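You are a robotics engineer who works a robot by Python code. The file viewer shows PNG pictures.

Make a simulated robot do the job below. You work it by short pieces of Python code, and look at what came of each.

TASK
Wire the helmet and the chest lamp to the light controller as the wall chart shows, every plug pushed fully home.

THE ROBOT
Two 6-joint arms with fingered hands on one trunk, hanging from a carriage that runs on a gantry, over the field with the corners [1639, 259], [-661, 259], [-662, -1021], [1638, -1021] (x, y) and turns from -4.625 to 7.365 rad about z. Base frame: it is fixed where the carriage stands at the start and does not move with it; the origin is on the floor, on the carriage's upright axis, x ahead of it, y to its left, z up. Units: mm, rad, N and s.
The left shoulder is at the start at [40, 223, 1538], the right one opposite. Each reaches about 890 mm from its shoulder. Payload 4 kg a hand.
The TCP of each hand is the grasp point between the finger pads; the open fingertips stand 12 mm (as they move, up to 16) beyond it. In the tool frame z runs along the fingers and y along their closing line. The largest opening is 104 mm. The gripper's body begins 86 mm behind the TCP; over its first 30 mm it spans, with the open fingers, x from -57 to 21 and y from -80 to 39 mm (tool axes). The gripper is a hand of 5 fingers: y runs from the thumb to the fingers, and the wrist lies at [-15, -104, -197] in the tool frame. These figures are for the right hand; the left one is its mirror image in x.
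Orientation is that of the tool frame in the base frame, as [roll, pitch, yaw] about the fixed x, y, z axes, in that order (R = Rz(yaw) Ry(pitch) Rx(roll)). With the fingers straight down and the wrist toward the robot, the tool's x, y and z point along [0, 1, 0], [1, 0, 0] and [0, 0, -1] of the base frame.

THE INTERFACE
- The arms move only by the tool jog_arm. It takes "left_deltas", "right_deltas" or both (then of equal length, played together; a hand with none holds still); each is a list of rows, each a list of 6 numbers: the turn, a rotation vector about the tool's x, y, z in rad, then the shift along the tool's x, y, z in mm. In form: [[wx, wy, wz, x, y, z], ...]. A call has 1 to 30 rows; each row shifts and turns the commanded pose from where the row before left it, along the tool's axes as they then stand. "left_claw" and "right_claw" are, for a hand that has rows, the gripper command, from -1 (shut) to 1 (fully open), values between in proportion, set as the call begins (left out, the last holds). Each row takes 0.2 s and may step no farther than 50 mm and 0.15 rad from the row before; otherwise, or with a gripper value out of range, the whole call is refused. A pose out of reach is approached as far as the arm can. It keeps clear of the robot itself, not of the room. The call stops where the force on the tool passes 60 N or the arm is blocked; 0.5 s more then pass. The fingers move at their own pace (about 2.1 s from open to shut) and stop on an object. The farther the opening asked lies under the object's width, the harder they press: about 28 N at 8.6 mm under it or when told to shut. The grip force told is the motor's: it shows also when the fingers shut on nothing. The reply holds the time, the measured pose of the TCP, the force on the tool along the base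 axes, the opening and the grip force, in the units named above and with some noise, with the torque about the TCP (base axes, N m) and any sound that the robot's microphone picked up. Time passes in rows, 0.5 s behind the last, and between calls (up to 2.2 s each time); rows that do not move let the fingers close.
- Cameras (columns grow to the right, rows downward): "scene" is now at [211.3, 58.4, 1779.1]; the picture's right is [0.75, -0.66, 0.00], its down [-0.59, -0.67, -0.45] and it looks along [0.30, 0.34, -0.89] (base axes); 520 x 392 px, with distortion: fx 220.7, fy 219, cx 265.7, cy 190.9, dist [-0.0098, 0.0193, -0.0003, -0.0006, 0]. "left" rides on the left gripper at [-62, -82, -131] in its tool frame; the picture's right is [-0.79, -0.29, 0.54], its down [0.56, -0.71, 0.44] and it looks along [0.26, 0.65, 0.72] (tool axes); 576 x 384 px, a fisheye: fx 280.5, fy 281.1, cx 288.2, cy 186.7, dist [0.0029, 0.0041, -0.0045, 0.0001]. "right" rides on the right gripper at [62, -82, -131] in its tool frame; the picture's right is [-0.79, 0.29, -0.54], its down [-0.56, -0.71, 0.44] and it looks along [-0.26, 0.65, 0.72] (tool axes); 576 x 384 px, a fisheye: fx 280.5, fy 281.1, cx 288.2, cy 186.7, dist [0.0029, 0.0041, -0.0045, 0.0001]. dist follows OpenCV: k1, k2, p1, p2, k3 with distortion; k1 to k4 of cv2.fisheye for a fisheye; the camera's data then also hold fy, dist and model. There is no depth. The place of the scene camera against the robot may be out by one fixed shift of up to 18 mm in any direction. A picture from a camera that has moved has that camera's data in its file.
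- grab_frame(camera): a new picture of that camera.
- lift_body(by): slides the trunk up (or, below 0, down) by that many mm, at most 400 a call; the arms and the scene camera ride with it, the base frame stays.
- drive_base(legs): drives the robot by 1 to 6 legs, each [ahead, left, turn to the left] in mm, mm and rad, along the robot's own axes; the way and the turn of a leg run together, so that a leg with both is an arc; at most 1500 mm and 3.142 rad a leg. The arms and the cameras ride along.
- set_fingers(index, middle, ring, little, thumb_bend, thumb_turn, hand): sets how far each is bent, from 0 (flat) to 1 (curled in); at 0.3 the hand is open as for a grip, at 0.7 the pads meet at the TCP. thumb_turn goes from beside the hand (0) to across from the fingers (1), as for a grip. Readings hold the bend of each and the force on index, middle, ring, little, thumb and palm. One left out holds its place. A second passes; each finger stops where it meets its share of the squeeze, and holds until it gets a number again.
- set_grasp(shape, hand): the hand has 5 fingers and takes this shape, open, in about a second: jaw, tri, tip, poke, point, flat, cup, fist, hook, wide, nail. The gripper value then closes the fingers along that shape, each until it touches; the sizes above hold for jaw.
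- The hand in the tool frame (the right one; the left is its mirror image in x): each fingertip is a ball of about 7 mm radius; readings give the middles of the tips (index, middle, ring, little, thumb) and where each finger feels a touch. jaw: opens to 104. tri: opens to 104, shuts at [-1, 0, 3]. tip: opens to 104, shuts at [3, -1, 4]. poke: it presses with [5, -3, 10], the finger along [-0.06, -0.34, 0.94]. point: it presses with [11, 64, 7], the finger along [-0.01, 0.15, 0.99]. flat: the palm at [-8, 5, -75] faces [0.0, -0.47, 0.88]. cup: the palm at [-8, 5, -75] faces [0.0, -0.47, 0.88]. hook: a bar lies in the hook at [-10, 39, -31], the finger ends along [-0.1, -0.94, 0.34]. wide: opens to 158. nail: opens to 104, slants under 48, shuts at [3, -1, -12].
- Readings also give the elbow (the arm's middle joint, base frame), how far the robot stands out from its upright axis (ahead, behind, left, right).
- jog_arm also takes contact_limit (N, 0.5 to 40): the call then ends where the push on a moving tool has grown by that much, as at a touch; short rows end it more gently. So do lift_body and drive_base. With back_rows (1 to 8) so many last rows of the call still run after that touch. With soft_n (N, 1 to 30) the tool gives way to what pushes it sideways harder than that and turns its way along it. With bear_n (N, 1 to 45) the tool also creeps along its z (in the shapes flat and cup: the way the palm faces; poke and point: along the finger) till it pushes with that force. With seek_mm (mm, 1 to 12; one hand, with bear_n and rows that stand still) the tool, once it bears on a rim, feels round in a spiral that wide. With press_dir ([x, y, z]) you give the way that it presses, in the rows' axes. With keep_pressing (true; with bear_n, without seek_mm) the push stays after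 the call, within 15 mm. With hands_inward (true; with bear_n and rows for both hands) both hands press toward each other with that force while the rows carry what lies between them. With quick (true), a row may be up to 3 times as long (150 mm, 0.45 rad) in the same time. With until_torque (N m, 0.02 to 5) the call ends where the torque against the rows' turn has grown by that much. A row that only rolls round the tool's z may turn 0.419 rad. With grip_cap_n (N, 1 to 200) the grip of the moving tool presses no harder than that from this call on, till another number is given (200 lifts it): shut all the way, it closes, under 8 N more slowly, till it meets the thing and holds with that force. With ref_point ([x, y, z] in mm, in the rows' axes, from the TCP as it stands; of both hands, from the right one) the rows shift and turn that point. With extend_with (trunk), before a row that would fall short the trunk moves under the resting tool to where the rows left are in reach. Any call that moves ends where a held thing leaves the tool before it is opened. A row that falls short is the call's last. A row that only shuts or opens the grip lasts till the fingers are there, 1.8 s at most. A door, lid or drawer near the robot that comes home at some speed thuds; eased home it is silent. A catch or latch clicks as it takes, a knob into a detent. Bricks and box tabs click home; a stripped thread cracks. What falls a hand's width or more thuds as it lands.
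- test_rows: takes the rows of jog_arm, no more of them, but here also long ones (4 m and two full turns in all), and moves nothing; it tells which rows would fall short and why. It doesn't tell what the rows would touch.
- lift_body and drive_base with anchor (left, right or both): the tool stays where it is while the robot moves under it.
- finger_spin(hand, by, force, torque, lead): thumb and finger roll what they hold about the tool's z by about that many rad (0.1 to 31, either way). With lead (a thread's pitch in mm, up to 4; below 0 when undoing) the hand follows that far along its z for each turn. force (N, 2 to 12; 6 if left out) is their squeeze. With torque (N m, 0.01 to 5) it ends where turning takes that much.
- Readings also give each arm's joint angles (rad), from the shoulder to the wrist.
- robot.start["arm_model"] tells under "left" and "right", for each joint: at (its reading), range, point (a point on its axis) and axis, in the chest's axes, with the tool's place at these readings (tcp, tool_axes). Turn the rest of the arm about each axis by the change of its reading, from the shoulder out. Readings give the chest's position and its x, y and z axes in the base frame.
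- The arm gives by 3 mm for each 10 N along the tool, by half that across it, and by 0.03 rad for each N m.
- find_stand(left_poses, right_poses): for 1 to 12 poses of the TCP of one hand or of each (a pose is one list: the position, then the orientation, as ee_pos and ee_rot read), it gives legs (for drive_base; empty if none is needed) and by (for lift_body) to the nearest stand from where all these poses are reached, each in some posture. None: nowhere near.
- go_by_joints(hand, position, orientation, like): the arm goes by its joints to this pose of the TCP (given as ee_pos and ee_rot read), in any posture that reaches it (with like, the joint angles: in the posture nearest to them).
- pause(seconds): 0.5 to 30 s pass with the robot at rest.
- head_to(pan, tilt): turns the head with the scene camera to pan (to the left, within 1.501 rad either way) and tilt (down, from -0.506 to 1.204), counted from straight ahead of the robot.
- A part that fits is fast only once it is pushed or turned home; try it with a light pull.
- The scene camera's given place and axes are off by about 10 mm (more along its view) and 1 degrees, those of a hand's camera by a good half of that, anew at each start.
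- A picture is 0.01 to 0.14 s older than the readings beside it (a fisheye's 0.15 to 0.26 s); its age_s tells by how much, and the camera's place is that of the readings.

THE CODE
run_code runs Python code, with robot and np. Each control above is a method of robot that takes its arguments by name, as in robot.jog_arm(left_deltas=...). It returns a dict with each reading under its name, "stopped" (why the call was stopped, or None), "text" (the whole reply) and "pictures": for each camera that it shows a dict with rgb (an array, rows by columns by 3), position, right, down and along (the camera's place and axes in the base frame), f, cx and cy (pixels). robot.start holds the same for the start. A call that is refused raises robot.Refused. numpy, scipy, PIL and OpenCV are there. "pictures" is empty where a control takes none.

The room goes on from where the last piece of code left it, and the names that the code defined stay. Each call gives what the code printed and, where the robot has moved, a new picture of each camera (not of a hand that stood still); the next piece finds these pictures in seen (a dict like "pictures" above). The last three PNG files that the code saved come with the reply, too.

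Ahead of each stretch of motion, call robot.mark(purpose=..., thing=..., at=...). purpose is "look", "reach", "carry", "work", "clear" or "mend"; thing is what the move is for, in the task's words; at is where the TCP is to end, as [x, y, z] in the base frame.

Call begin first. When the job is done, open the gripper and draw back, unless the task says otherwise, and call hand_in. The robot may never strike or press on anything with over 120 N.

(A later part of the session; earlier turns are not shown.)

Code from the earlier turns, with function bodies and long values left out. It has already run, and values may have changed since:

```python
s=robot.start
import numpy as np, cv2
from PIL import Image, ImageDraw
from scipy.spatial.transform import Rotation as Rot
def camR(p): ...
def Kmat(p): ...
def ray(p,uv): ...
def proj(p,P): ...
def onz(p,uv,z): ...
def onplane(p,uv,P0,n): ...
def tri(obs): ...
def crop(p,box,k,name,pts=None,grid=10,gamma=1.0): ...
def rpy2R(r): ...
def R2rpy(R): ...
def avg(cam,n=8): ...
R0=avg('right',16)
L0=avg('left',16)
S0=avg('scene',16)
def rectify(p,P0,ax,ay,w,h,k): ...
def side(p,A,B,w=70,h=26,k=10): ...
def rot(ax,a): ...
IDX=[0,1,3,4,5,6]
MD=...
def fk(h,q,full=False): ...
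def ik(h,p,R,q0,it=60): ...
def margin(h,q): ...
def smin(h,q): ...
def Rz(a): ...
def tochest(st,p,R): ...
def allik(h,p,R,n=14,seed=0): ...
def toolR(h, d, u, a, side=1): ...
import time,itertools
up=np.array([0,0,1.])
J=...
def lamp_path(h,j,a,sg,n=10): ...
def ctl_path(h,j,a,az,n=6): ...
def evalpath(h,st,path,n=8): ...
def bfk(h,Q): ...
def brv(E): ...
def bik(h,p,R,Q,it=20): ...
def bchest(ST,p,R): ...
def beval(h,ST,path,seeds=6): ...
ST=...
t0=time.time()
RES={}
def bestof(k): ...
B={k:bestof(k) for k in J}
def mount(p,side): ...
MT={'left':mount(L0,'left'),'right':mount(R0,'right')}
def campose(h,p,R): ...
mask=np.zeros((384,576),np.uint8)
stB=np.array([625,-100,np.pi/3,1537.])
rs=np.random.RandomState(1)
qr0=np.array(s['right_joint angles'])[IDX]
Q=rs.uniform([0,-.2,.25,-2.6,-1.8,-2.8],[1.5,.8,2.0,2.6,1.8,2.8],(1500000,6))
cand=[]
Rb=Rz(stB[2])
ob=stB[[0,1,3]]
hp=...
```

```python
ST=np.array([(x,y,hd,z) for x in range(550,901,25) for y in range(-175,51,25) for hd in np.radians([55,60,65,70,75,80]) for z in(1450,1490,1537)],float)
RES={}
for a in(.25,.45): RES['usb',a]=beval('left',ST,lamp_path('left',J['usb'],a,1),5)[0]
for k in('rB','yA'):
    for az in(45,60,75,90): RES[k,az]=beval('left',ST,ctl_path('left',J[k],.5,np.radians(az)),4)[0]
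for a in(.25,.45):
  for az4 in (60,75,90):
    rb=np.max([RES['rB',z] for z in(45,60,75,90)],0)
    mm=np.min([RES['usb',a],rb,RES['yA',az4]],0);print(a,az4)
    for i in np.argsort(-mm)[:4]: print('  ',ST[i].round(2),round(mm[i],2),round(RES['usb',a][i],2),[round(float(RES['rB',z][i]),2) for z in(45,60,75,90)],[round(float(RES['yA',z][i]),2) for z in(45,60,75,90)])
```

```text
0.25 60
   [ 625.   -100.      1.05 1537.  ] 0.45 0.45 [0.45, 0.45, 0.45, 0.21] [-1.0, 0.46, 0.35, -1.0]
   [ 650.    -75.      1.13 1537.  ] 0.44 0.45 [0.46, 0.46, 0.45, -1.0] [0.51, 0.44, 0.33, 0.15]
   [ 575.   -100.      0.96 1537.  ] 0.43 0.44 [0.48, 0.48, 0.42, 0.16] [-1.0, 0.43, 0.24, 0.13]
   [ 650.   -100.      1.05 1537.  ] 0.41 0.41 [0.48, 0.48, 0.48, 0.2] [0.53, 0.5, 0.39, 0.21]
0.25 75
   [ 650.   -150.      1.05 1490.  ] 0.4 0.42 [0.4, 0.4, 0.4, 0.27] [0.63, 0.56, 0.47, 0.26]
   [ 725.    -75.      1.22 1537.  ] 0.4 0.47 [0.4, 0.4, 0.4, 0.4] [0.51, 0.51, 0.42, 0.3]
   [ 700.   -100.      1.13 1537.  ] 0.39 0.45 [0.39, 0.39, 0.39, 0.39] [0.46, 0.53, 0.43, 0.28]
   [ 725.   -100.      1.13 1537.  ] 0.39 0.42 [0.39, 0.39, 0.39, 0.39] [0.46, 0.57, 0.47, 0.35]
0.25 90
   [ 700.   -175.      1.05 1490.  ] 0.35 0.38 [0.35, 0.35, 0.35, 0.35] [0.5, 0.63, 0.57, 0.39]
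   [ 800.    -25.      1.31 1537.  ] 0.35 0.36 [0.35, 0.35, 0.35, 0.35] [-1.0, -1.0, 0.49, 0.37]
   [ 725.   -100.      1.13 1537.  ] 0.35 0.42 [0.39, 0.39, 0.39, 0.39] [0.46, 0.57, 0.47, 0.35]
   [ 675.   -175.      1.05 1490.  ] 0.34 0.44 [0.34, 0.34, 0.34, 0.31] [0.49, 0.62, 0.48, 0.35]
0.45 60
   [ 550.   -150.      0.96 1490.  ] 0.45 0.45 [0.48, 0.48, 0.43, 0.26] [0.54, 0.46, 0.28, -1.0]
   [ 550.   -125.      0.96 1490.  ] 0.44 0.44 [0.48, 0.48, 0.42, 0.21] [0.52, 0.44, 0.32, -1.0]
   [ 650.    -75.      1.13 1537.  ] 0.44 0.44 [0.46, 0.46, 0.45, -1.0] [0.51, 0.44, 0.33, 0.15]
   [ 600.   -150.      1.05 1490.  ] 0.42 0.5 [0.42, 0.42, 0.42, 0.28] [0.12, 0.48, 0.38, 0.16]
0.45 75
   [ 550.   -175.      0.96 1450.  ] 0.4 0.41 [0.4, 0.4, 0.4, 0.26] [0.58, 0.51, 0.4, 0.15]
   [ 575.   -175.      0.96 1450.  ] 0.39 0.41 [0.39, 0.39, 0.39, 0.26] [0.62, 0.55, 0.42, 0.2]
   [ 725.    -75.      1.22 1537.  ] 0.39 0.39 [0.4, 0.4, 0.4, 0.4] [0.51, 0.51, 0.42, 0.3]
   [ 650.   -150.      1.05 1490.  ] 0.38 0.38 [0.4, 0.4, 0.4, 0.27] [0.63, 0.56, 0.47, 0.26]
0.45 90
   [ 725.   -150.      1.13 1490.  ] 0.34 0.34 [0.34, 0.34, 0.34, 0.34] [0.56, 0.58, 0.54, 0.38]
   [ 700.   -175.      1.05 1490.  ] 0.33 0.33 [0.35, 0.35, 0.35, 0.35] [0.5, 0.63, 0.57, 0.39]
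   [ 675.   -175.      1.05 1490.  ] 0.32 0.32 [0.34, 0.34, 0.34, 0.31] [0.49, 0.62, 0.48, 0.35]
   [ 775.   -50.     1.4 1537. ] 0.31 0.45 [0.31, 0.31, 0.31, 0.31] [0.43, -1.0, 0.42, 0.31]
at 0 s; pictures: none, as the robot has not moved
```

```python
stB=np.array([725,-95,np.radians(66),1537.])
Rb=Rz(stB[2]);ob=stB[[0,1,3]]
cand=[]
Q=rs.uniform([0.3,-.3,.2,-2.7,-1.85,-2.85],[1.4,.4,1.4,2.7,1.85,2.85],(3000000,6))
for Qc in np.array_split(Q,20):
    p,R,Pj,A=bfk('right',Qc);p=p@Rb.T+ob;R=Rb@R
    c=p+R@MT['right'][0];v=c-np.array([722,413,880]);d=np.linalg.norm(v,axis=1);el=np.degrees(np.arcsin(v[:,2]/d));az=np.degrees(np.arctan2(v[:,1],v[:,0]))
    H=p[:,None]+np.einsum('nij,kj->nki',R,hp)
    ok=(d<330)&(el<42)&(az>-45)&(az<40)&(H[:,:,2].min(1)>895)&(H[:,:,0].min(1)>805)&(H[:,:,1].max(1)<545)
    for i in np.where(ok)[0]:
        b=campose('right',p[i],R[i]);uv=proj(b,[[722,413,877],[722,413,930],[653,413,877],[653,413,930]])
        if (uv[:,0]>30).all() and (uv[:,0]<546).all() and (uv[:,1]>20).all() and (uv[:,1]<360).all() and not mask[uv[:,1].astype(int),uv[:,0].astype(int)].any():
            cand.append((np.abs(Qc[i]-qr0).max(),d[i],el[i],az[i],Qc[i],p[i],R[i],uv[0]))
print(len(cand),qr0)
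for key in(lambda c:c[0]*40+c[1]*.3+2*c[2]-c[3],lambda c:c[1]*.3+2*c[2]-c[3]):
    cand.sort(key=key)
    for c in cand[:8]: print(np.round(c[:4],1),c[4],c[5],'z',c[6][:,2],'x',c[6][:,0],c[7])
    print()
```

```text
965 [ 0.95 -0.38  0.08  2.38  0.54 -2.33]
[  1.  272.7  13.1 -19.2] [ 0.47 -0.28  0.58  1.4   1.   -2.07] [1140.33  329.36  925.75] z [ 0.74 -0.23 -0.63] x [-0.45  0.52 -0.72] [190.26  43.88]
[  0.9 293.1  11.4 -21.3] [ 0.66 -0.25  0.25  1.46  1.08 -2.16] [1157.55  305.82  924.44] z [ 0.74 -0.39 -0.54] x [-0.43  0.35 -0.83] [229.17  30.12]
[  0.9 261.2  22.7  -7.7] [ 0.61 -0.29  0.45  1.43  0.84 -1.93] [1123.24  406.01  943.89] z [ 0.66 -0.04 -0.75] x [-0.6   0.58 -0.55] [33.07 74.54]
[  0.9 310.6   7.2 -27.1] [ 0.42 -0.24  0.63  1.49  1.11 -2.37] [1164.09  260.16  914.34] z [ 0.75 -0.46 -0.48] x [-0.37  0.32 -0.87] [271.06  28.97]
[  0.7 327.5  18.7  -8.5] [ 0.75 -0.17  0.27  1.99  1.24 -1.89] [1158.84  284.08  917.68] z [ 0.29 -0.48 -0.83] x [-0.25  0.8  -0.55] [ 31.93 300.28]
[  0.7 323.1  22.7  -4.9] [ 0.6  -0.21  0.61  1.87  1.19 -2.03] [1165.34  329.93  944.34] z [ 0.43 -0.36 -0.83] x [-0.32  0.8  -0.51] [ 45.1  277.18]
[  0.8 315.9  18.3  -8.2] [ 0.69 -0.21  0.37  1.54  0.81 -2.12] [1182.19  393.61  946.4 ] z [ 0.69 -0.15 -0.7 ] x [-0.58  0.46 -0.67] [100.48  39.11]
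[  0.9 323.7  18.5  -9.4] [ 0.67 -0.18  0.4   1.99  1.39 -1.87] [1144.99  261.69  921.84] z [ 0.25 -0.53 -0.81] x [-0.12  0.81 -0.57] [ 57.49 339.15]

[  1.  272.7  13.1 -19.2] [ 0.47 -0.28  0.58  1.4   1.   -2.07] [1140.33  329.36  925.75] z [ 0.74 -0.23 -0.63] x [-0.45  0.52 -0.72] [190.26  43.88]
[  4.4 291.6   8.5 -23.2] [ 0.39 -0.13  0.56  1.88 -1.1   2.1 ] [892.05 418.06 995.67] z [-0.01  0.97  0.22] x [ 0.2   0.22 -0.95] [296.61  28.7 ]
[  5.  281.7   7.2 -29.4] [ 0.48 -0.11  0.43  1.83 -1.21  2.69] [883.06 407.54 980.26] z [-0.14  0.98 -0.12] x [-0.25 -0.15 -0.96] [188.78  67.82]
[  5.2 290.2   7.  -28.7] [ 0.52 -0.11  0.4   1.81 -1.1   2.82] [903.4  420.12 961.69] z [-0.08  0.96 -0.26] x [-0.29 -0.28 -0.92] [208.6   54.53]
[  4.4 291.9  15.1 -13.5] [ 0.54 -0.23  0.46  1.68 -0.6   2.06] [914.33 493.53 972.5 ] z [0.15 0.99 0.06] x [ 0.53 -0.03 -0.85] [429.39  34.72]
[  0.9 261.2  22.7  -7.7] [ 0.61 -0.29  0.45  1.43  0.84 -1.93] [1123.24  406.01  943.89] z [ 0.66 -0.04 -0.75] x [-0.6   0.58 -0.55] [33.07 74.54]
[  4.9 270.6   9.6 -31.4] [ 0.55 -0.1   0.23  2.   -1.44  2.53] [ 875.33  390.65 1020.83] z [-0.17  0.98  0.06] x [-0.38 -0.01 -0.93] [118.96  57.94]
[  5.  306.2   7.2 -25.6] [ 0.31 -0.2   0.79  1.45 -0.67  2.65] [929.85 435.94 932.71] z [ 0.2   0.97 -0.16] x [ 0.24 -0.21 -0.95] [370.43  50.48]
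at 0 s; pictures: none, as the robot has not moved
```

```python
def offaxis(b,P):
    v=np.array(P)-b['position'];return np.degrees(np.arccos(v@b['along']/np.linalg.norm(v)))
cand=[]
Q=rs.uniform([0.3,-.33,.15,-2.75,-1.9,-2.9],[1.4,.4,1.5,2.75,1.9,2.9],(4000000,6))
for Qc in np.array_split(Q,20):
    p,R,Pj,A=bfk('right',Qc);p=p@Rb.T+ob;R=Rb@R
    c=p+R@MT['right'][0];v=c-np.array([722,413,880]);d=np.linalg.norm(v,axis=1);el=np.degrees(np.arcsin(v[:,2]/d));az=np.degrees(np.arctan2(v[:,1],v[:,0]))
    al=R@MT['right'][1][:,2]
    H=p[:,None]+np.einsum('nij,kj->nki',R,hp)
    ok=(d<340)&(el<48)&(az>-45)&(az<40)&(H[:,:,2].min(1)>895)&(H[:,:,0].min(1)>805)&(H[:,:,1].max(1)<545)&(-(al*v).sum(1)/d>.5)
    for i in np.where(ok)[0]:
        b=campose('right',p[i],R[i]);uv=proj(b,[[722,413,877],[722,413,930],[653,413,877],[653,413,930]])
        if (uv[:,0]>30).all() and (uv[:,0]<546).all() and (uv[:,1]>20).all() and (uv[:,1]<360).all() and not mask[uv[:,1].astype(int),uv[:,0].astype(int)].any():
            cand.append((np.abs(Qc[i]-qr0).max(),d[i],el[i],az[i],Qc[i],p[i],R[i],uv[0]))
print(len(cand),qr0)
for key in(lambda c:c[0]*60+c[1]*.3+2*c[2]-c[3],lambda c:c[0]*15+c[1]*.3+2*c[2]-c[3],lambda c:c[1]*.3+2*c[2]-c[3]):
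    cand.sort(key=key)
    for c in cand[:7]: print(np.round(c[:4],1),c[4],c[5],'z',c[6][:,2],'x',c[6][:,0],c[7])
    print()
```

```text
1927 [ 0.95 -0.38  0.08  2.38  0.54 -2.33]
[  1.3 281.6   9.5 -32.1] [ 0.35 -0.23  0.78  1.21 -0.8  -2.88] [895.42 421.57 913.56] z [ 0.05  0.83 -0.56] x [-0.2  -0.54 -0.82] [278.41  66.69]
[  1.5 268.1  10.1 -38. ] [ 0.35 -0.15  0.69  1.72 -0.92 -2.86] [890.43 413.56 941.89] z [-0.09  0.84 -0.53] x [-0.61 -0.47 -0.64] [163.63  84.57]
[  1.4 296.7  15.  -27.7] [ 0.35 -0.26  0.89  0.95 -0.86 -2.72] [904.58 430.17 929.85] z [ 0.05  0.81 -0.59] x [-0.07 -0.59 -0.81] [284.39  65.51]
[  1.4 272.5  22.5 -24.8] [ 0.7  -0.27  0.34  1.05 -0.81 -2.47] [880.85 449.95 927.96] z [-0.07  0.58 -0.81] x [-0.29 -0.79 -0.54] [225.53  77.03]
[  1.4 269.5  20.3 -26.6] [ 0.75 -0.19  0.18  1.49 -0.89 -2.8 ] [880.97 452.55 950.59] z [-0.16  0.7  -0.7 ] x [-0.44 -0.68 -0.59] [171.51  83.97]
[  1.5 323.6  10.3 -26.2] [ 0.46 -0.14  0.67  1.29 -0.98 -2.89] [927.08 420.05 927.09] z [-0.08  0.82 -0.57] x [-0.17 -0.57 -0.8 ] [262.62  72.46]
[  1.3 238.   28.  -31.1] [ 0.44 -0.22  0.72  1.58 -0.74 -2.3 ] [885.59 471.13 973.57] z [-0.17  0.71 -0.69] x [-0.82 -0.48 -0.3 ] [ 44.06 126.01]

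[  1.3 281.6   9.5 -32.1] [ 0.35 -0.23  0.78  1.21 -0.8  -2.88] [895.42 421.57 913.56] z [ 0.05  0.83 -0.56] x [-0.2  -0.54 -0.82] [278.41  66.69]
[  1.5 268.1  10.1 -38. ] [ 0.35 -0.15  0.69  1.72 -0.92 -2.86] [890.43 413.56 941.89] z [-0.09  0.84 -0.53] x [-0.61 -0.47 -0.64] [163.63  84.57]
[  1.6 291.9  12.9 -27.8] [ 0.51 -0.16  0.56  1.4  -1.07 -2.9 ] [883.9  422.84 947.33] z [-0.22  0.81 -0.55] x [-0.27 -0.59 -0.76] [209.81 103.62]
[  1.5 323.6  10.3 -26.2] [ 0.46 -0.14  0.67  1.29 -0.98 -2.89] [927.08 420.05 927.09] z [-0.08  0.82 -0.57] x [-0.17 -0.57 -0.8 ] [262.62  72.46]
[  1.4 296.7  15.  -27.7] [ 0.35 -0.26  0.89  0.95 -0.86 -2.72] [904.58 430.17 929.85] z [ 0.05  0.81 -0.59] x [-0.07 -0.59 -0.81] [284.39  65.51]
[  1.4 269.5  20.3 -26.6] [ 0.75 -0.19  0.18  1.49 -0.89 -2.8 ] [880.97 452.55 950.59] z [-0.16  0.7  -0.7 ] x [-0.44 -0.68 -0.59] [171.51  83.97]
[  1.4 330.4  16.4 -17. ] [ 0.63 -0.2   0.51  1.05 -0.91 -2.89] [935.81 459.46 940.39] z [-0.03  0.8  -0.6 ] x [ 0.05 -0.6  -0.8 ] [293.45  51.71]

[  3.9 270.4  12.7 -21.6] [ 0.59 -0.22  0.19  2.22 -0.57  1.59] [913.14 474.43 955.82] z [0.32 0.95 0.04] x [ 0.5  -0.13 -0.86] [440.41  34.73]
[  3.7 286.1   9.2 -25.8] [ 0.46 -0.19  0.32  2.36 -0.68  1.4 ] [928.46 447.77 961.18] z [0.36 0.91 0.2 ] x [ 0.55 -0.04 -0.84] [453.08  49.6 ]
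[  4.8 287.1   7.6 -29. ] [ 0.41 -0.09  0.52  1.85 -1.4   2.42] [ 871.52  375.57 1009.52] z [-0.22  0.96  0.17] x [-0.15  0.14 -0.98] [169.75  64.28]
[  4.8 278.5  13.7 -19.8] [ 0.68 -0.14  0.19  1.77 -1.18  2.49] [ 876.99  443.34 1005.46] z [-0.18  0.98 -0.07] x [-0.08 -0.09 -0.99] [208.69  31.65]
[  4.5 301.8   9.1 -22.2] [ 0.34 -0.17  0.71  1.73 -0.83  2.19] [912.65 438.55 972.84] z [0.1  0.99 0.12] x [ 0.35  0.08 -0.93] [360.69  42.78]
[  4.5 299.6  10.1 -21.7] [ 0.59 -0.09  0.24  1.87 -1.35  2.16] [ 891.11  405.65 1016.49] z [-0.17  0.96  0.2 ] x [ 0.01  0.21 -0.98] [226.41  28.3 ]
[  3.4 292.6   9.9 -25.1] [ 0.37 -0.28  0.27 -0.99  0.73 -1.56] [912.94 441.32 957.84] z [0.21 0.98 0.03] x [ 0.4  -0.06 -0.91] [385.93  49.65]
at 0 s; pictures: none, as the robot has not moved
```

```python
lib4=r'''
from scipy.interpolate import CubicSpline, PchipInterpolator
LAST=dict(robot.start);LOG=[]
def note(r,show=True,h='left'):
    LAST.update({k:v for k,v in r.items() if k not in('pictures',)});LOG.append({k:v for k,v in r.items() if k!='pictures'})
    if show:
        print('t',r.get('time_s'),'stop:',r.get('stopped'),'|',h,r.get(h+'_ee_pos'),r.get(h+'_ee_rot'),'F',r.get(h+'_wrist_force'),'T',r.get(h+'_wrist_torque'),'gap',r.get(h+'_finger_gap'),'grip',r.get(h+'_finger_force'))
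        known=set(robot.start)
        ex={k:v for k,v in r.items() if k not in known}
        if ex: print('   extra',ex)
    return r
def pose(h='left',r=None):
    r=r or LAST;return np.array(r[h+'_ee_pos'],float),rpy2R(r[h+'_ee_rot'])
def rows_from(poses):
    out=[]
    for (p0,R0_),(p1,R1_) in zip(poses[:-1],poses[1:]):
        out.append([*Rot.from_matrix(R0_.T@R1_).as_rotvec(),*(R0_.T@(p1-p0))])
    return [[float(x) for x in r] for r in out]
def smooth(way,vmm=35,vrad=.11,nmin=2,ease=True):
    # way: list of (p,R); returns evenly timed poses along a smooth curve
    P=np.array([w[0] for w in way],float);Rs=Rot.from_matrix([w[1] for w in way])
    seg=np.array([max(np.linalg.norm(P[i+1]-P[i])/vmm,(Rs[i].inv()*Rs[i+1]).magnitude()/vrad,1e-3) for i in range(len(P)-1)])
    T=np.r_[0,np.cumsum(seg)]
    from scipy.spatial.transform import Slerp
    fp=PchipInterpolator(T,P) if len(P)>2 else (lambda t:P[0]+np.outer(t/T[-1],P[1]-P[0]));fr=Slerp(T,Rs)
    n=max(nmin,int(np.ceil(T[-1]))+(2 if ease else 0))
    while True:
        w=np.ones(n)
        if ease and n>=4: w[0]=w[-1]=.35;w[1]=w[-2]=.75
        t=np.clip(np.r_[0,np.cumsum(w)]/w.sum()*T[-1],0,T[-1])
        out=list(zip(fp(t),fr(t).as_matrix()));r=np.array(rows_from(out))
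        if np.linalg.norm(r[:,3:],axis=1).max()<49 and np.linalg.norm(r[:,:3],axis=1).max()<.148: return out
        n+=1
def stand(r=None):
    r=r or LAST;x,y,hd=r['robot x, y, heading'];return np.array([r['chest position'][0],r['chest position'][1],hd,r['chest position'][2]])
def simq(h,poses,st=None,q=None):
    st=stand() if st is None else st;q=np.array(LAST[h+'_joint angles'])[IDX] if q is None else q;out=[]
    for p,R in poses:
        q,ok=ik(h,*tochest(st,p,R),q);out.append((ok,round(margin(h,q),2),round(3*smin(h,q),2),q))
    return out
def summ(o): print('ok',all(x[0] for x in o),'margin',min(x[1] for x in o),'sing',min(x[2] for x in o),'maxdq %.2f'%max([np.abs(a[3]-b[3]).max() for a,b in zip(o[:-1],o[1:])]+[0]),'q end',o[-1][3])
def move(way,h='left',claw=None,vmm=35,vrad=.11,nmin=2,ease=True,start=None,still=0,**kw):
    ps=smooth([start or pose(h)]+list(way),vmm,vrad,nmin,ease);rows=rows_from(ps)+[[0.]*6]*still
    r=None
    for i in range(0,len(rows),30):
        a={h+'_deltas':rows[i:i+30]}
        if claw is not None: a[h+'_claw']=claw
        r=note(robot.jog_arm(**a,**kw),h=h)
        if r['stopped']: break
    return r
def dry(way,h='left',**kw):
    ps=smooth([pose(h)]+list(way),**kw);summ(simq(h,ps));rows=rows_from(ps)
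    print(len(rows),robot.test_rows(**{h+'_deltas':rows[:30]})['text'])
'''
open('lib4.py','w').write(lib4);exec(lib4)
RpB=toolR('left',J['rB']['d'],up,.5)
hov=np.array([615.5,300,965.])
pc,Rc=tochest(stB,hov,RpB);pc=pc+[0,0,stB[3]]
print(pc,R2rpy(Rc))
dry([(pc,Rc)])
zr=np.array([-.05,.68,-.73]);zr/=np.linalg.norm(zr);xr=np.array([-.2,-.72,-.66]);xr-=zr*(xr@zr);xr/=np.linalg.norm(xr);RoB=np.array([xr,np.cross(zr,xr),zr]).T;poB=np.array([895,460,945.])
q,ok=ik('right',*tochest(stB,poB,RoB),[.5,-.2,.6,1.1,-.85,-2.6]);print(q,ok,margin('right',q),3*smin('right',q))
b=campose('right',poB,RoB);print(b['position'],proj(b,[[722,413,877],[722,413,930],[653,413,877],[615,576,878],[412,473,878],[615,288,854],[571,240,854],[817,250,854]]))
qob=q
for t in np.linspace(0,1,6):
    p_,R_=fk('right',qr0*(1-t)+q*t);H=(Rb@(p_[:,None]+R_@hp.T)).T+ob;print(Rb@p_+ob,H.min(0),H.max(0))
```

```text
[316.31 260.69 965.  ] [3.14 0.5  0.24]
ok True margin 0.2 sing 0.7 maxdq 0.16 q end [ 0.07  0.3   1.47  1.05 -1.8  -1.11]
15 every row is in reach
left fingertips at the last pose, as now bent (base frame): [[318.0, 203.0, 967.0], [336.0, 206.0, 956.0], [356.0, 211.0, 950.0], [384.0, 221.0, 954.0], [301.0, 319.0, 963.0]]
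[ 0.58 -0.26  0.6   0.98 -0.9  -2.51] True 0.13995780999690421 0.3083894662510223
[970.05 315.32 987.31] [[227.19  60.36]
 [278.71  49.02]
 [242.86  35.63]
 [281.48 120.32]
 [280.39  20.55]
 [201.6  -56.11]
 [202.76 -87.97]
 [ 69.21 -67.36]]
[904.92 501.39 980.63] [793.29 400.21 970.63] [ 990.81  578.73 1177.61]
[926.56 541.71 989.63] [815.12 388.6  961.48] [ 992.9   605.5  1149.71]
[926.8  560.01 999.51] [841.71 375.34 961.72] [ 978.62  620.54 1124.97]
[913.   552.45 997.83] [844.93 360.32 960.  ] [ 988.1   611.42 1117.85]
[897.84 518.38 978.65] [820.33 333.93 948.57] [ 989.62  569.64 1097.82]
[895.   459.99 945.01] [819.79 296.01 926.3 ] [1009.62  499.23 1080.92]
at 0 s; pictures: scene
```

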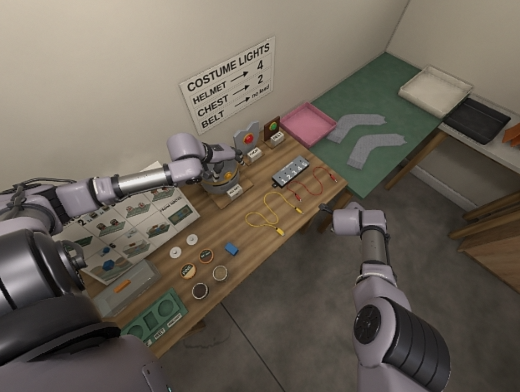

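```python
def slerp(Ra,Rb_,t): return Rot.from_rotvec(Rot.from_matrix(Rb_@Ra.T).as_rotvec()*t).as_matrix()@Ra
zr=np.array([-.14,.68,-.72]);zr/=np.linalg.norm(zr);xr=np.array([-.2,-.72,-.66]);xr-=zr*(xr@zr);xr/=np.linalg.norm(xr);RoB=np.array([xr,np.cross(zr,xr),zr]).T;poB=np.array([890,455,945.])
qob,ok=ik('right',*tochest(stB,poB,RoB),qob);print(qob,ok,margin('right',qob))
b=campose('right',poB,RoB);print(b['position'],proj(b,[[722,413,877],[653,413,877],[615,576,878],[412,473,878]]),(poB+hp@RoB.T).min(0))
p0,R0_=pose('left')
robot.mark(purpose='reach',thing='red lead, controller plug',at=[float(x) for x in pc])
r=move([(np.array([372,385,1065.]),slerp(R0_,Rc,.35)),(pc,Rc)])
r=note(robot.set_grasp(shape='tip',hand='left'))
print(r['text'])
```

```text
[ 0.63 -0.23  0.51  1.09 -0.96 -2.59] False 0.17126256211607283
[976.44 315.05 981.  ] [[220.72  78.58]
 [234.64  54.68]
 [272.46 138.76]
 [268.82  40.44]] [819.05 296.38 922.13]
t 3.5 stop: None | left [315.0, 260.3, 963.7] [3.137, 0.499, 0.232] F [0.3, -0.1, -1.2] T [-0.01, 0.03, 0.03] gap 103.6 grip 0.0
   extra {"left joints allow a turn about the tool's z of": [0.349, -2.269]}
t 4.4 stop: None | left [315.0, 260.6, 963.8] [3.137, 0.496, 0.233] F [-1.2, 0.0, 0.0] T [-0.02, -0.01, -0.04] gap 99.1 grip 0.1
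time_s: 4.4
left_ee_pos: [315.0, 260.6, 963.8]
left_ee_rot: [3.137, 0.496, 0.233]
left_wrist_force: [-1.2, 0.0, 0.0]
left_wrist_torque: [-0.02, -0.01, -0.04]
left_finger_gap: 99.1
left_finger_force: 0.1
left_shape: tip
left_bend: [0.32, 0.9, 0.92, 0.92, 0.3, 0.98]
left_finger forces: [0.1, 0.0, 0.0, 0.0, 0.0, 0.1]
left_fingertips: [[-10.9, 56.5, 2.8], [9.6, -4.6, -41.9], [26.1, -7.8, -49.8], [42.1, -11.5, -55.2], [0.1, -59.2, 2.2]]
left_joint angles: [0.061, 0.3, 0.0, 1.471, 1.058, -1.798, -1.117]
left_elbow: [94.6, 324.4, 1212.7]
right_ee_pos: [618.3, 77.7, 980.4]
right_ee_rot: [3.142, 0.0, 1.571]
right_wrist_force: [-0.4, 0.5, 0.5]
right_wrist_torque: [-0.03, 0.01, 0.05]
right_finger_gap: 103.6
right_finger_force: 0.1
right_shape: jaw
right_bend: [0.3, 0.3, 0.3, 0.3, 0.3, 0.98]
right_finger forces: [0.0, 0.0, 0.0, 0.0, 0.1, 0.0]
right_fingertips: [[10.3, 58.5, 3.5], [-9.2, 59.1, 4.2], [-30.5, 58.8, 0.0], [-55.0, 54.4, -18.4], [0.4, -58.8, 2.4]]
right_joint angles: [0.953, -0.38, 0.0, 0.079, 2.381, 0.538, -2.335]
right_elbow: [319.2, -96.2, 1374.6]
trunk travel left (down, up): [-791.0, 9.0]
robot x, y, heading: [1.1, -0.2, 0.002]
stands out: [694.0, 94.0, 441.0, 295.0]
chest position: [-0.1, 0.4, 1537.8]
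chest axes: [[1.0, 0.0, 0.0], [0.0, 1.0, 0.0], [0.0, 0.0, 1.0]]
head pan, tilt: [0.85, 1.103]
at 4 s; pictures: scene, left
```

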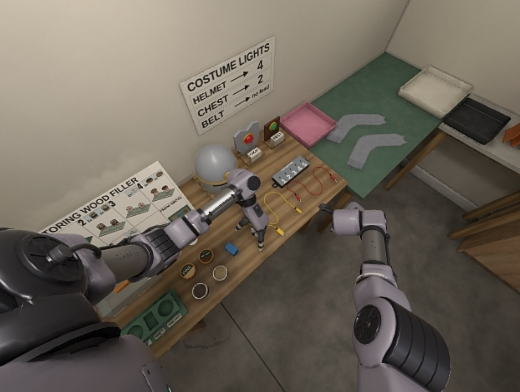

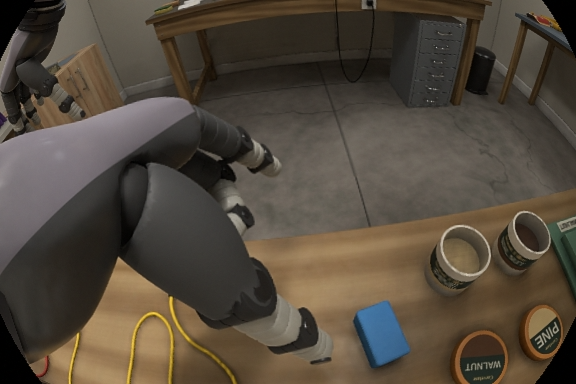

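```python
VIEWS={}
def snap(name,cam,n=6):
    fr=[robot.grab_frame(camera=cam)['pictures'][cam] for i in range(n)]
    p=dict(fr[-1]);p['rgb']=np.mean([f['rgb'].astype(float) for f in fr],0);p['cam']=cam
    if cam!='scene':
        p['tcp']=pose(cam);p['tips']=np.array(LAST[cam+'_fingertips']);p['q']=np.array(LAST[cam+'_joint angles'])
        print(name,'mount',p['tcp'][1].T@(p['position']-p['tcp'][0]))
    VIEWS[name]=p;return p
for n_,p_,c_ in(('S0',S0,'scene'),('L0',L0,'left'),('R0',R0,'right')):
    p_['cam']=c_;VIEWS[n_]=p_
    if c_!='scene': p_['tcp']=pose(c_,s)
S1=snap('S1','scene');L1=snap('L1','left');R1_=snap('R1','right')
print(R1_['position'],R0['position'],S1['position'])
for q in([0.45,-0.24,0.8,1.05,-0.95,-2.6],[0.47,-0.22,0.78,1.0,-1.0,-2.55],[0.5,-0.22,0.76,0.95,-1.0,-2.5]):
    q=np.array(q);p_,R_=fk('right',q);p_=Rb@p_+ob;R_=Rb@R_;b=campose('right',p_,R_)
    print(p_,R_[:,2],'cam',b['position'],3*smin('right',q),(p_+hp@R_.T).min(0),proj(b,[[722,413,877],[653,413,877],[615,576,878],[412,473,878]]).ravel())
crop(L1,(130,90,360,384),3.5,'a.png')
```

```text
L1 mount [ -60.86  -83.67 -131.98]
R1 mount [  61.82  -82.54 -133.17]
[ 535.8  139.5 1113.6] [ 535.8  139.5 1113.6] [ 211.3   58.4 1779.1]
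[899.28 448.96 954.08] [-0.06  0.76 -0.64] cam [975.9  300.95 978.19] 0.5167193393799484 [824.59 282.99 935.  ] [224.53  62.81 240.04  38.6  266.96 123.11 274.07  24.14]
[912.44 437.99 945.68] [-0.08  0.72 -0.69] cam [993.57 294.56 980.31] 0.5113200458290088 [838.77 276.21 927.41] [241.58  73.35 254.72  50.37 282.79 130.75 285.86  35.46]
[922.44 443.05 947.64] [-0.06  0.69 -0.72] cam [1002.06  300.59  989.14] 0.5017987821040506 [848.06 281.86 930.69] [244.48  65.96 258.03  44.3  288.65 124.18 290.89  30.99]
at 4 s; pictures: a.png
```

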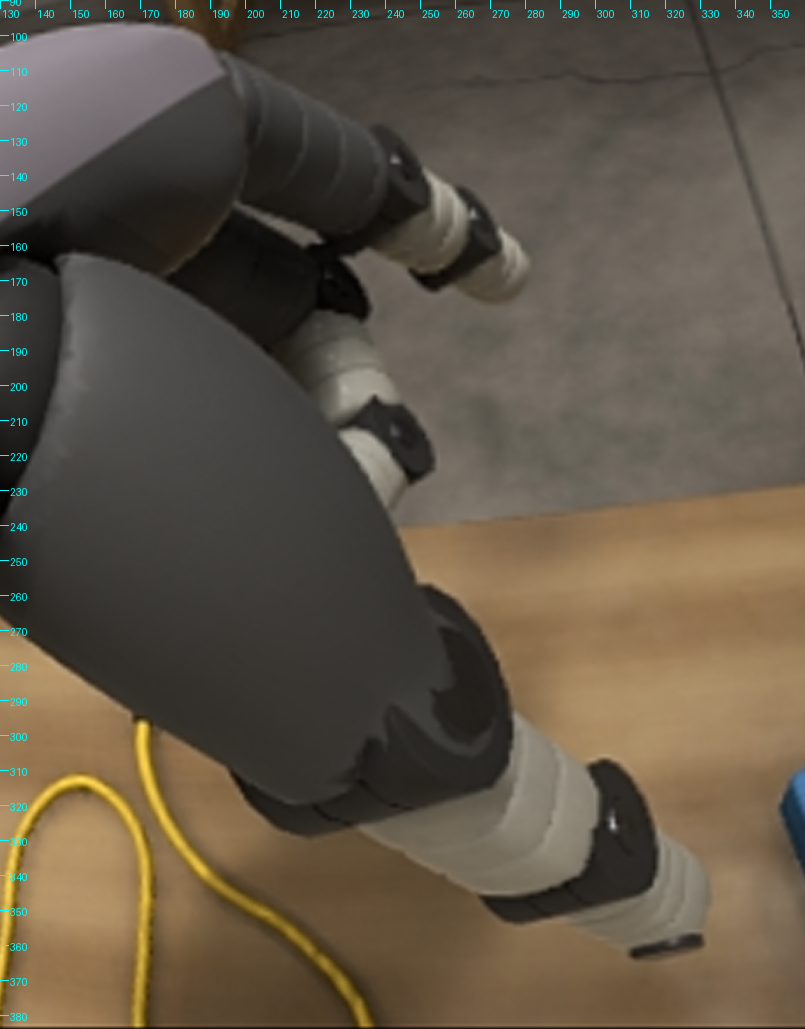

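```python
print(Rot.from_matrix((L0['tcp'][1].T@camR(L0)).T@(L1['tcp'][1].T@camR(L1))).as_rotvec()*1000)
qob=np.array([0.47,-0.23,0.79,1.02,-0.99,-2.57]);p_,R_=fk('right',qob);p_=p_+[0,0,1537.8]
robot.mark(purpose='look',thing='light controller sockets (right hand parked clear, its camera facing them)',at=[float(x) for x in p_])
r=note(robot.go_by_joints(hand='right',position=p_.tolist(),orientation=R2rpy(R_).tolist(),like=[qob[0],qob[1],0,*qob[2:]]),h='right')
print(r['right_joint angles'],r['chest position'],r['left_ee_pos'])
R2=snap('R2','right')
th=stB[2]-0.002
V=np.array([[np.sin(th),-(1-np.cos(th))],[1-np.cos(th),np.sin(th)]])/th
print(np.linalg.solve(V,stB[:2]-[1.1,-.2]),th)
```

```text
[ 2.69  0.54 -1.54]
t 6.9 stop: None | right [569.1, 53.5, 955.9] [2.876, 0.807, -2.977] F [0.4, -0.1, -0.1] T [0.03, 0.01, 0.01] gap 103.7 grip 0.0
[0.466, -0.23, 0.0, 0.798, 1.016, -0.991, -2.564] [-0.1, 0.4, 1537.5] [315.1, 260.7, 963.8]
R2 mount [  62.89  -80.78 -131.83]
[ 587.81 -500.33] 1.1499173063162575
at 7 s; pictures: scene, right
```

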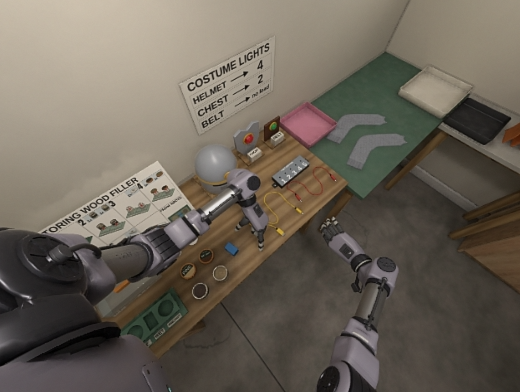

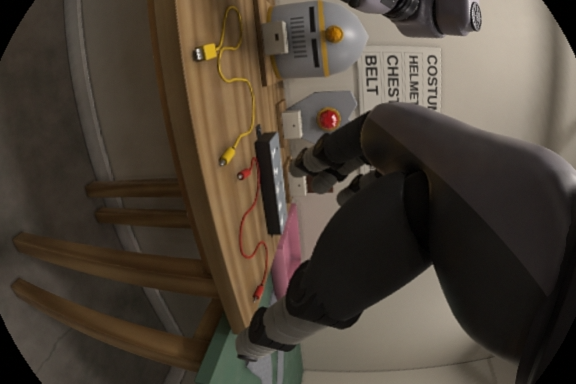

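```python
R2=snap('R2','right',24)
def rview(p,P0,w,h,k,upv=(0,0,1)):
    v=np.array(P0,float)-p['position'];v/=np.linalg.norm(v);ax=np.cross(v,upv);ax/=np.linalg.norm(ax);ay=np.cross(v,ax)
    return rectify(p,P0,ax,ay,w,h,k)
def gam(a,g=.7): return (255*(a/255.)**g).astype(np.uint8)
Image.fromarray(gam(np.vstack([np.hstack([rview(R2,[412,473,878],90,60,7),rview(R2,[615,576,878],90,60,7)]),np.hstack([rview(R2,[441,210,854],45,30,14),rview(R2,[590,240,854],90,60,7)])]))).save('a.png')
crop(R2,(180,0,330,310),4.5,'b.png',gamma=.8)
```

```text
R2 mount [  62.89  -80.78 -131.83]
at 7 s; pictures: a.png, b.png
```

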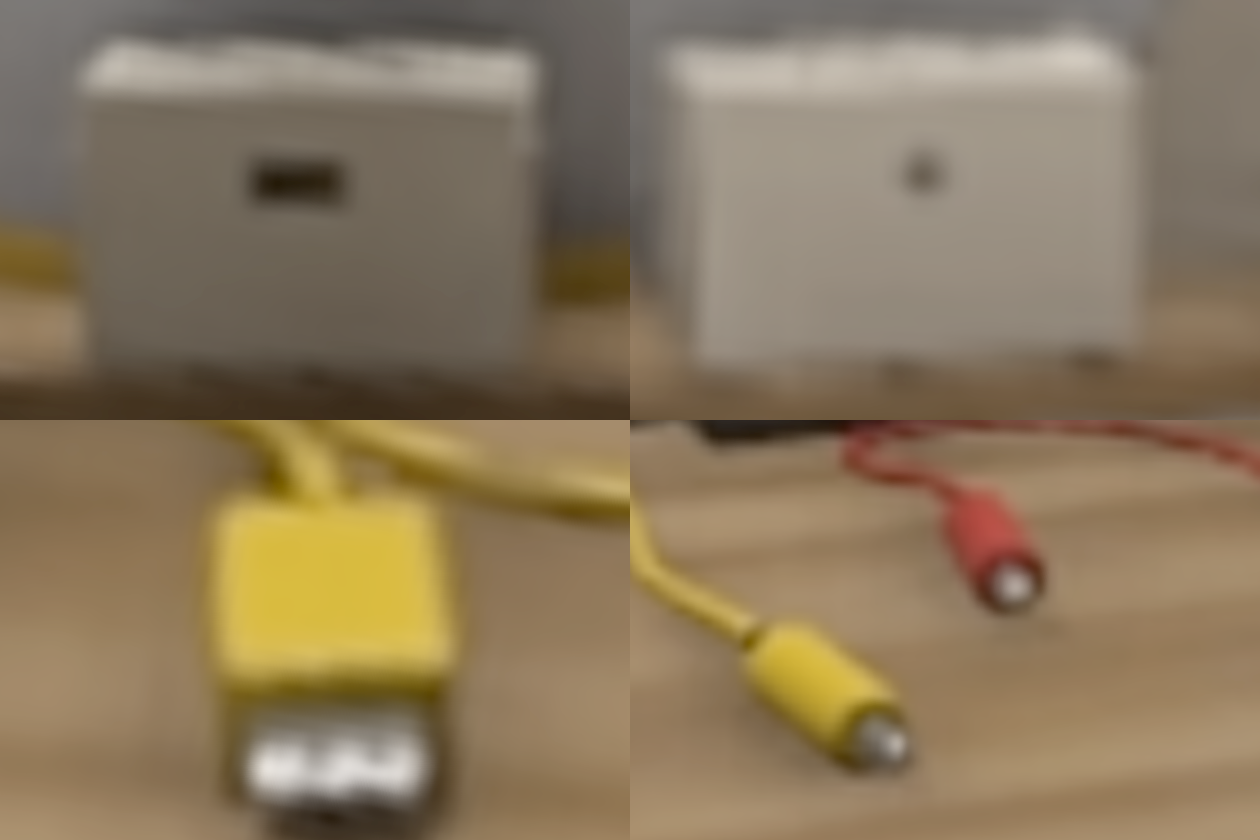

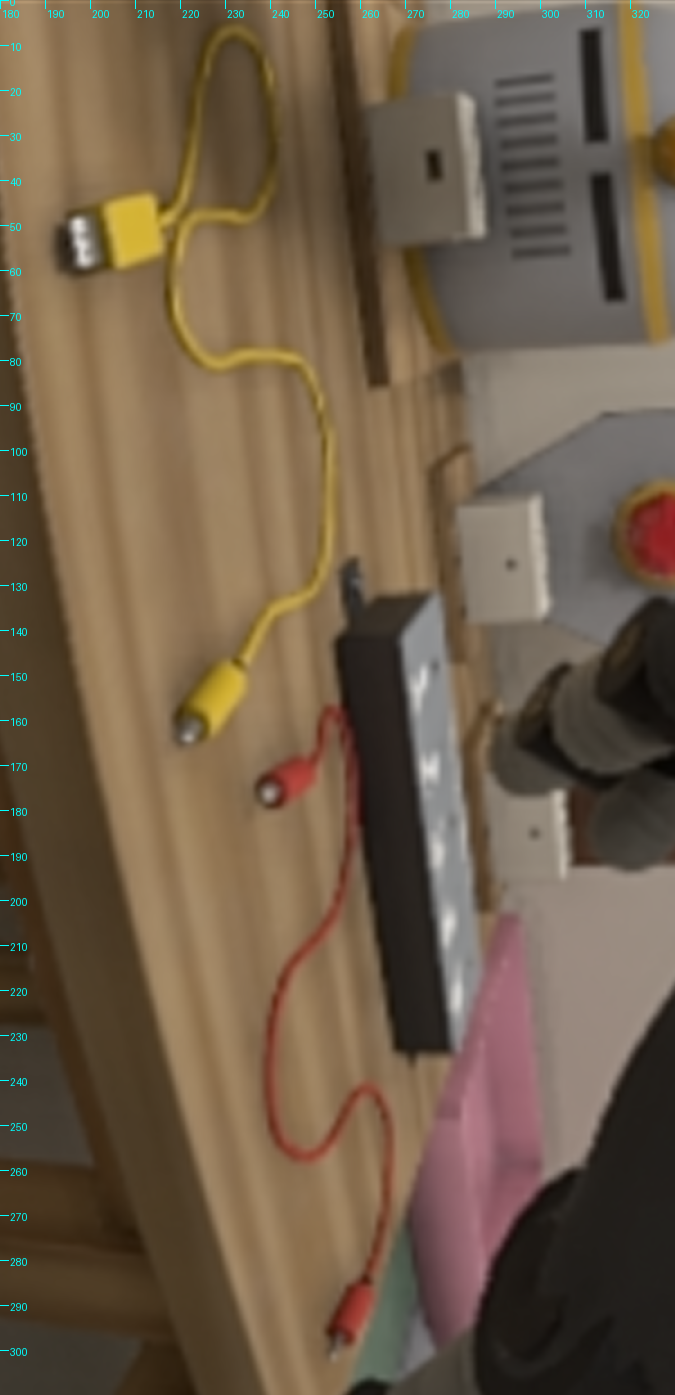

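```python
robot.mark(purpose='reach',thing='red lead, controller plug',at=[615,300,965])
r=note(robot.drive_base(legs=[[587.8,-500.3,1.15]]))
print(r['robot x, y, heading'],r['chest position'],r['right_ee_pos'])
S2=snap('S2','scene');L2=snap('L2','left');R3=snap('R3','right')
```

```text
t 11.1 stop: None | left [605.0, 299.1, 964.4] [3.137, 0.499, 1.395] F [-0.4, 0.0, 0.2] T [0.0, 0.0, 0.0] gap 99.1 grip 0.1
   extra {'cut short': 'leg 1'}
[720.7, -93.0, 1.163] [720.2, -93.7, 1537.6] [894.5, 448.2, 955.4]
L2 mount [ -61.    -80.96 -130.21]
R3 mount [  62.37  -82.63 -131.29]
at 11 s; pictures: scene, right, left
```

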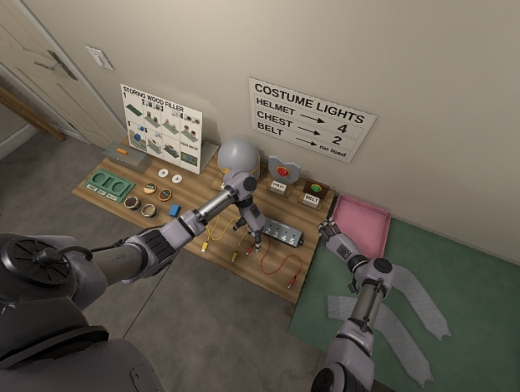

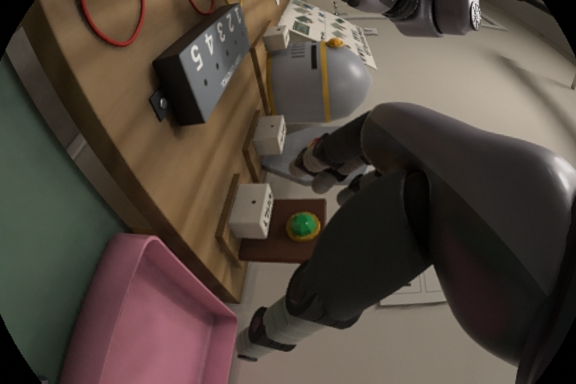

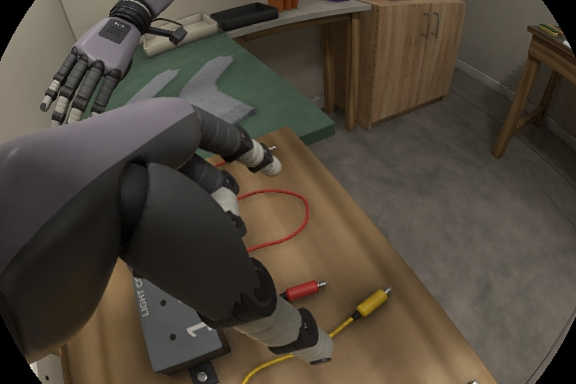

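```python
L2=snap('L2','left',16);R3=snap('R3','right',16)
print(LOG[-1]['text'][-400:])
crop(L2,(120,240,410,384),5,'a.png',gamma=.8)
crop(R3,(140,0,300,250),5.5,'b.png',gamma=.7)
crop(S2,(190,170,335,300),9,'c.png',gamma=.8)
```

```text
L2 mount [ -61.    -80.96 -130.21]
R3 mount [  62.37  -82.63 -131.29]
int angles: [0.466, -0.23, 0.0, 0.798, 1.016, -0.991, -2.564]
right_elbow: [938.2, 47.3, 1254.1]
trunk travel left (down, up): [-790.0, 10.0]
robot x, y, heading: [720.7, -93.0, 1.163]
stands out: [602.0, 94.0, 441.0, 290.0]
chest position: [720.2, -93.7, 1537.6]
chest axes: [[0.3969, 0.9178, -0.0002], [-0.9178, 0.3969, 0.0002], [0.0002, 0.0001, 1.0]]
head pan, tilt: [0.85, 1.105]
cut short: leg 1
at 11 s; pictures: a.png, b.png, c.png
```

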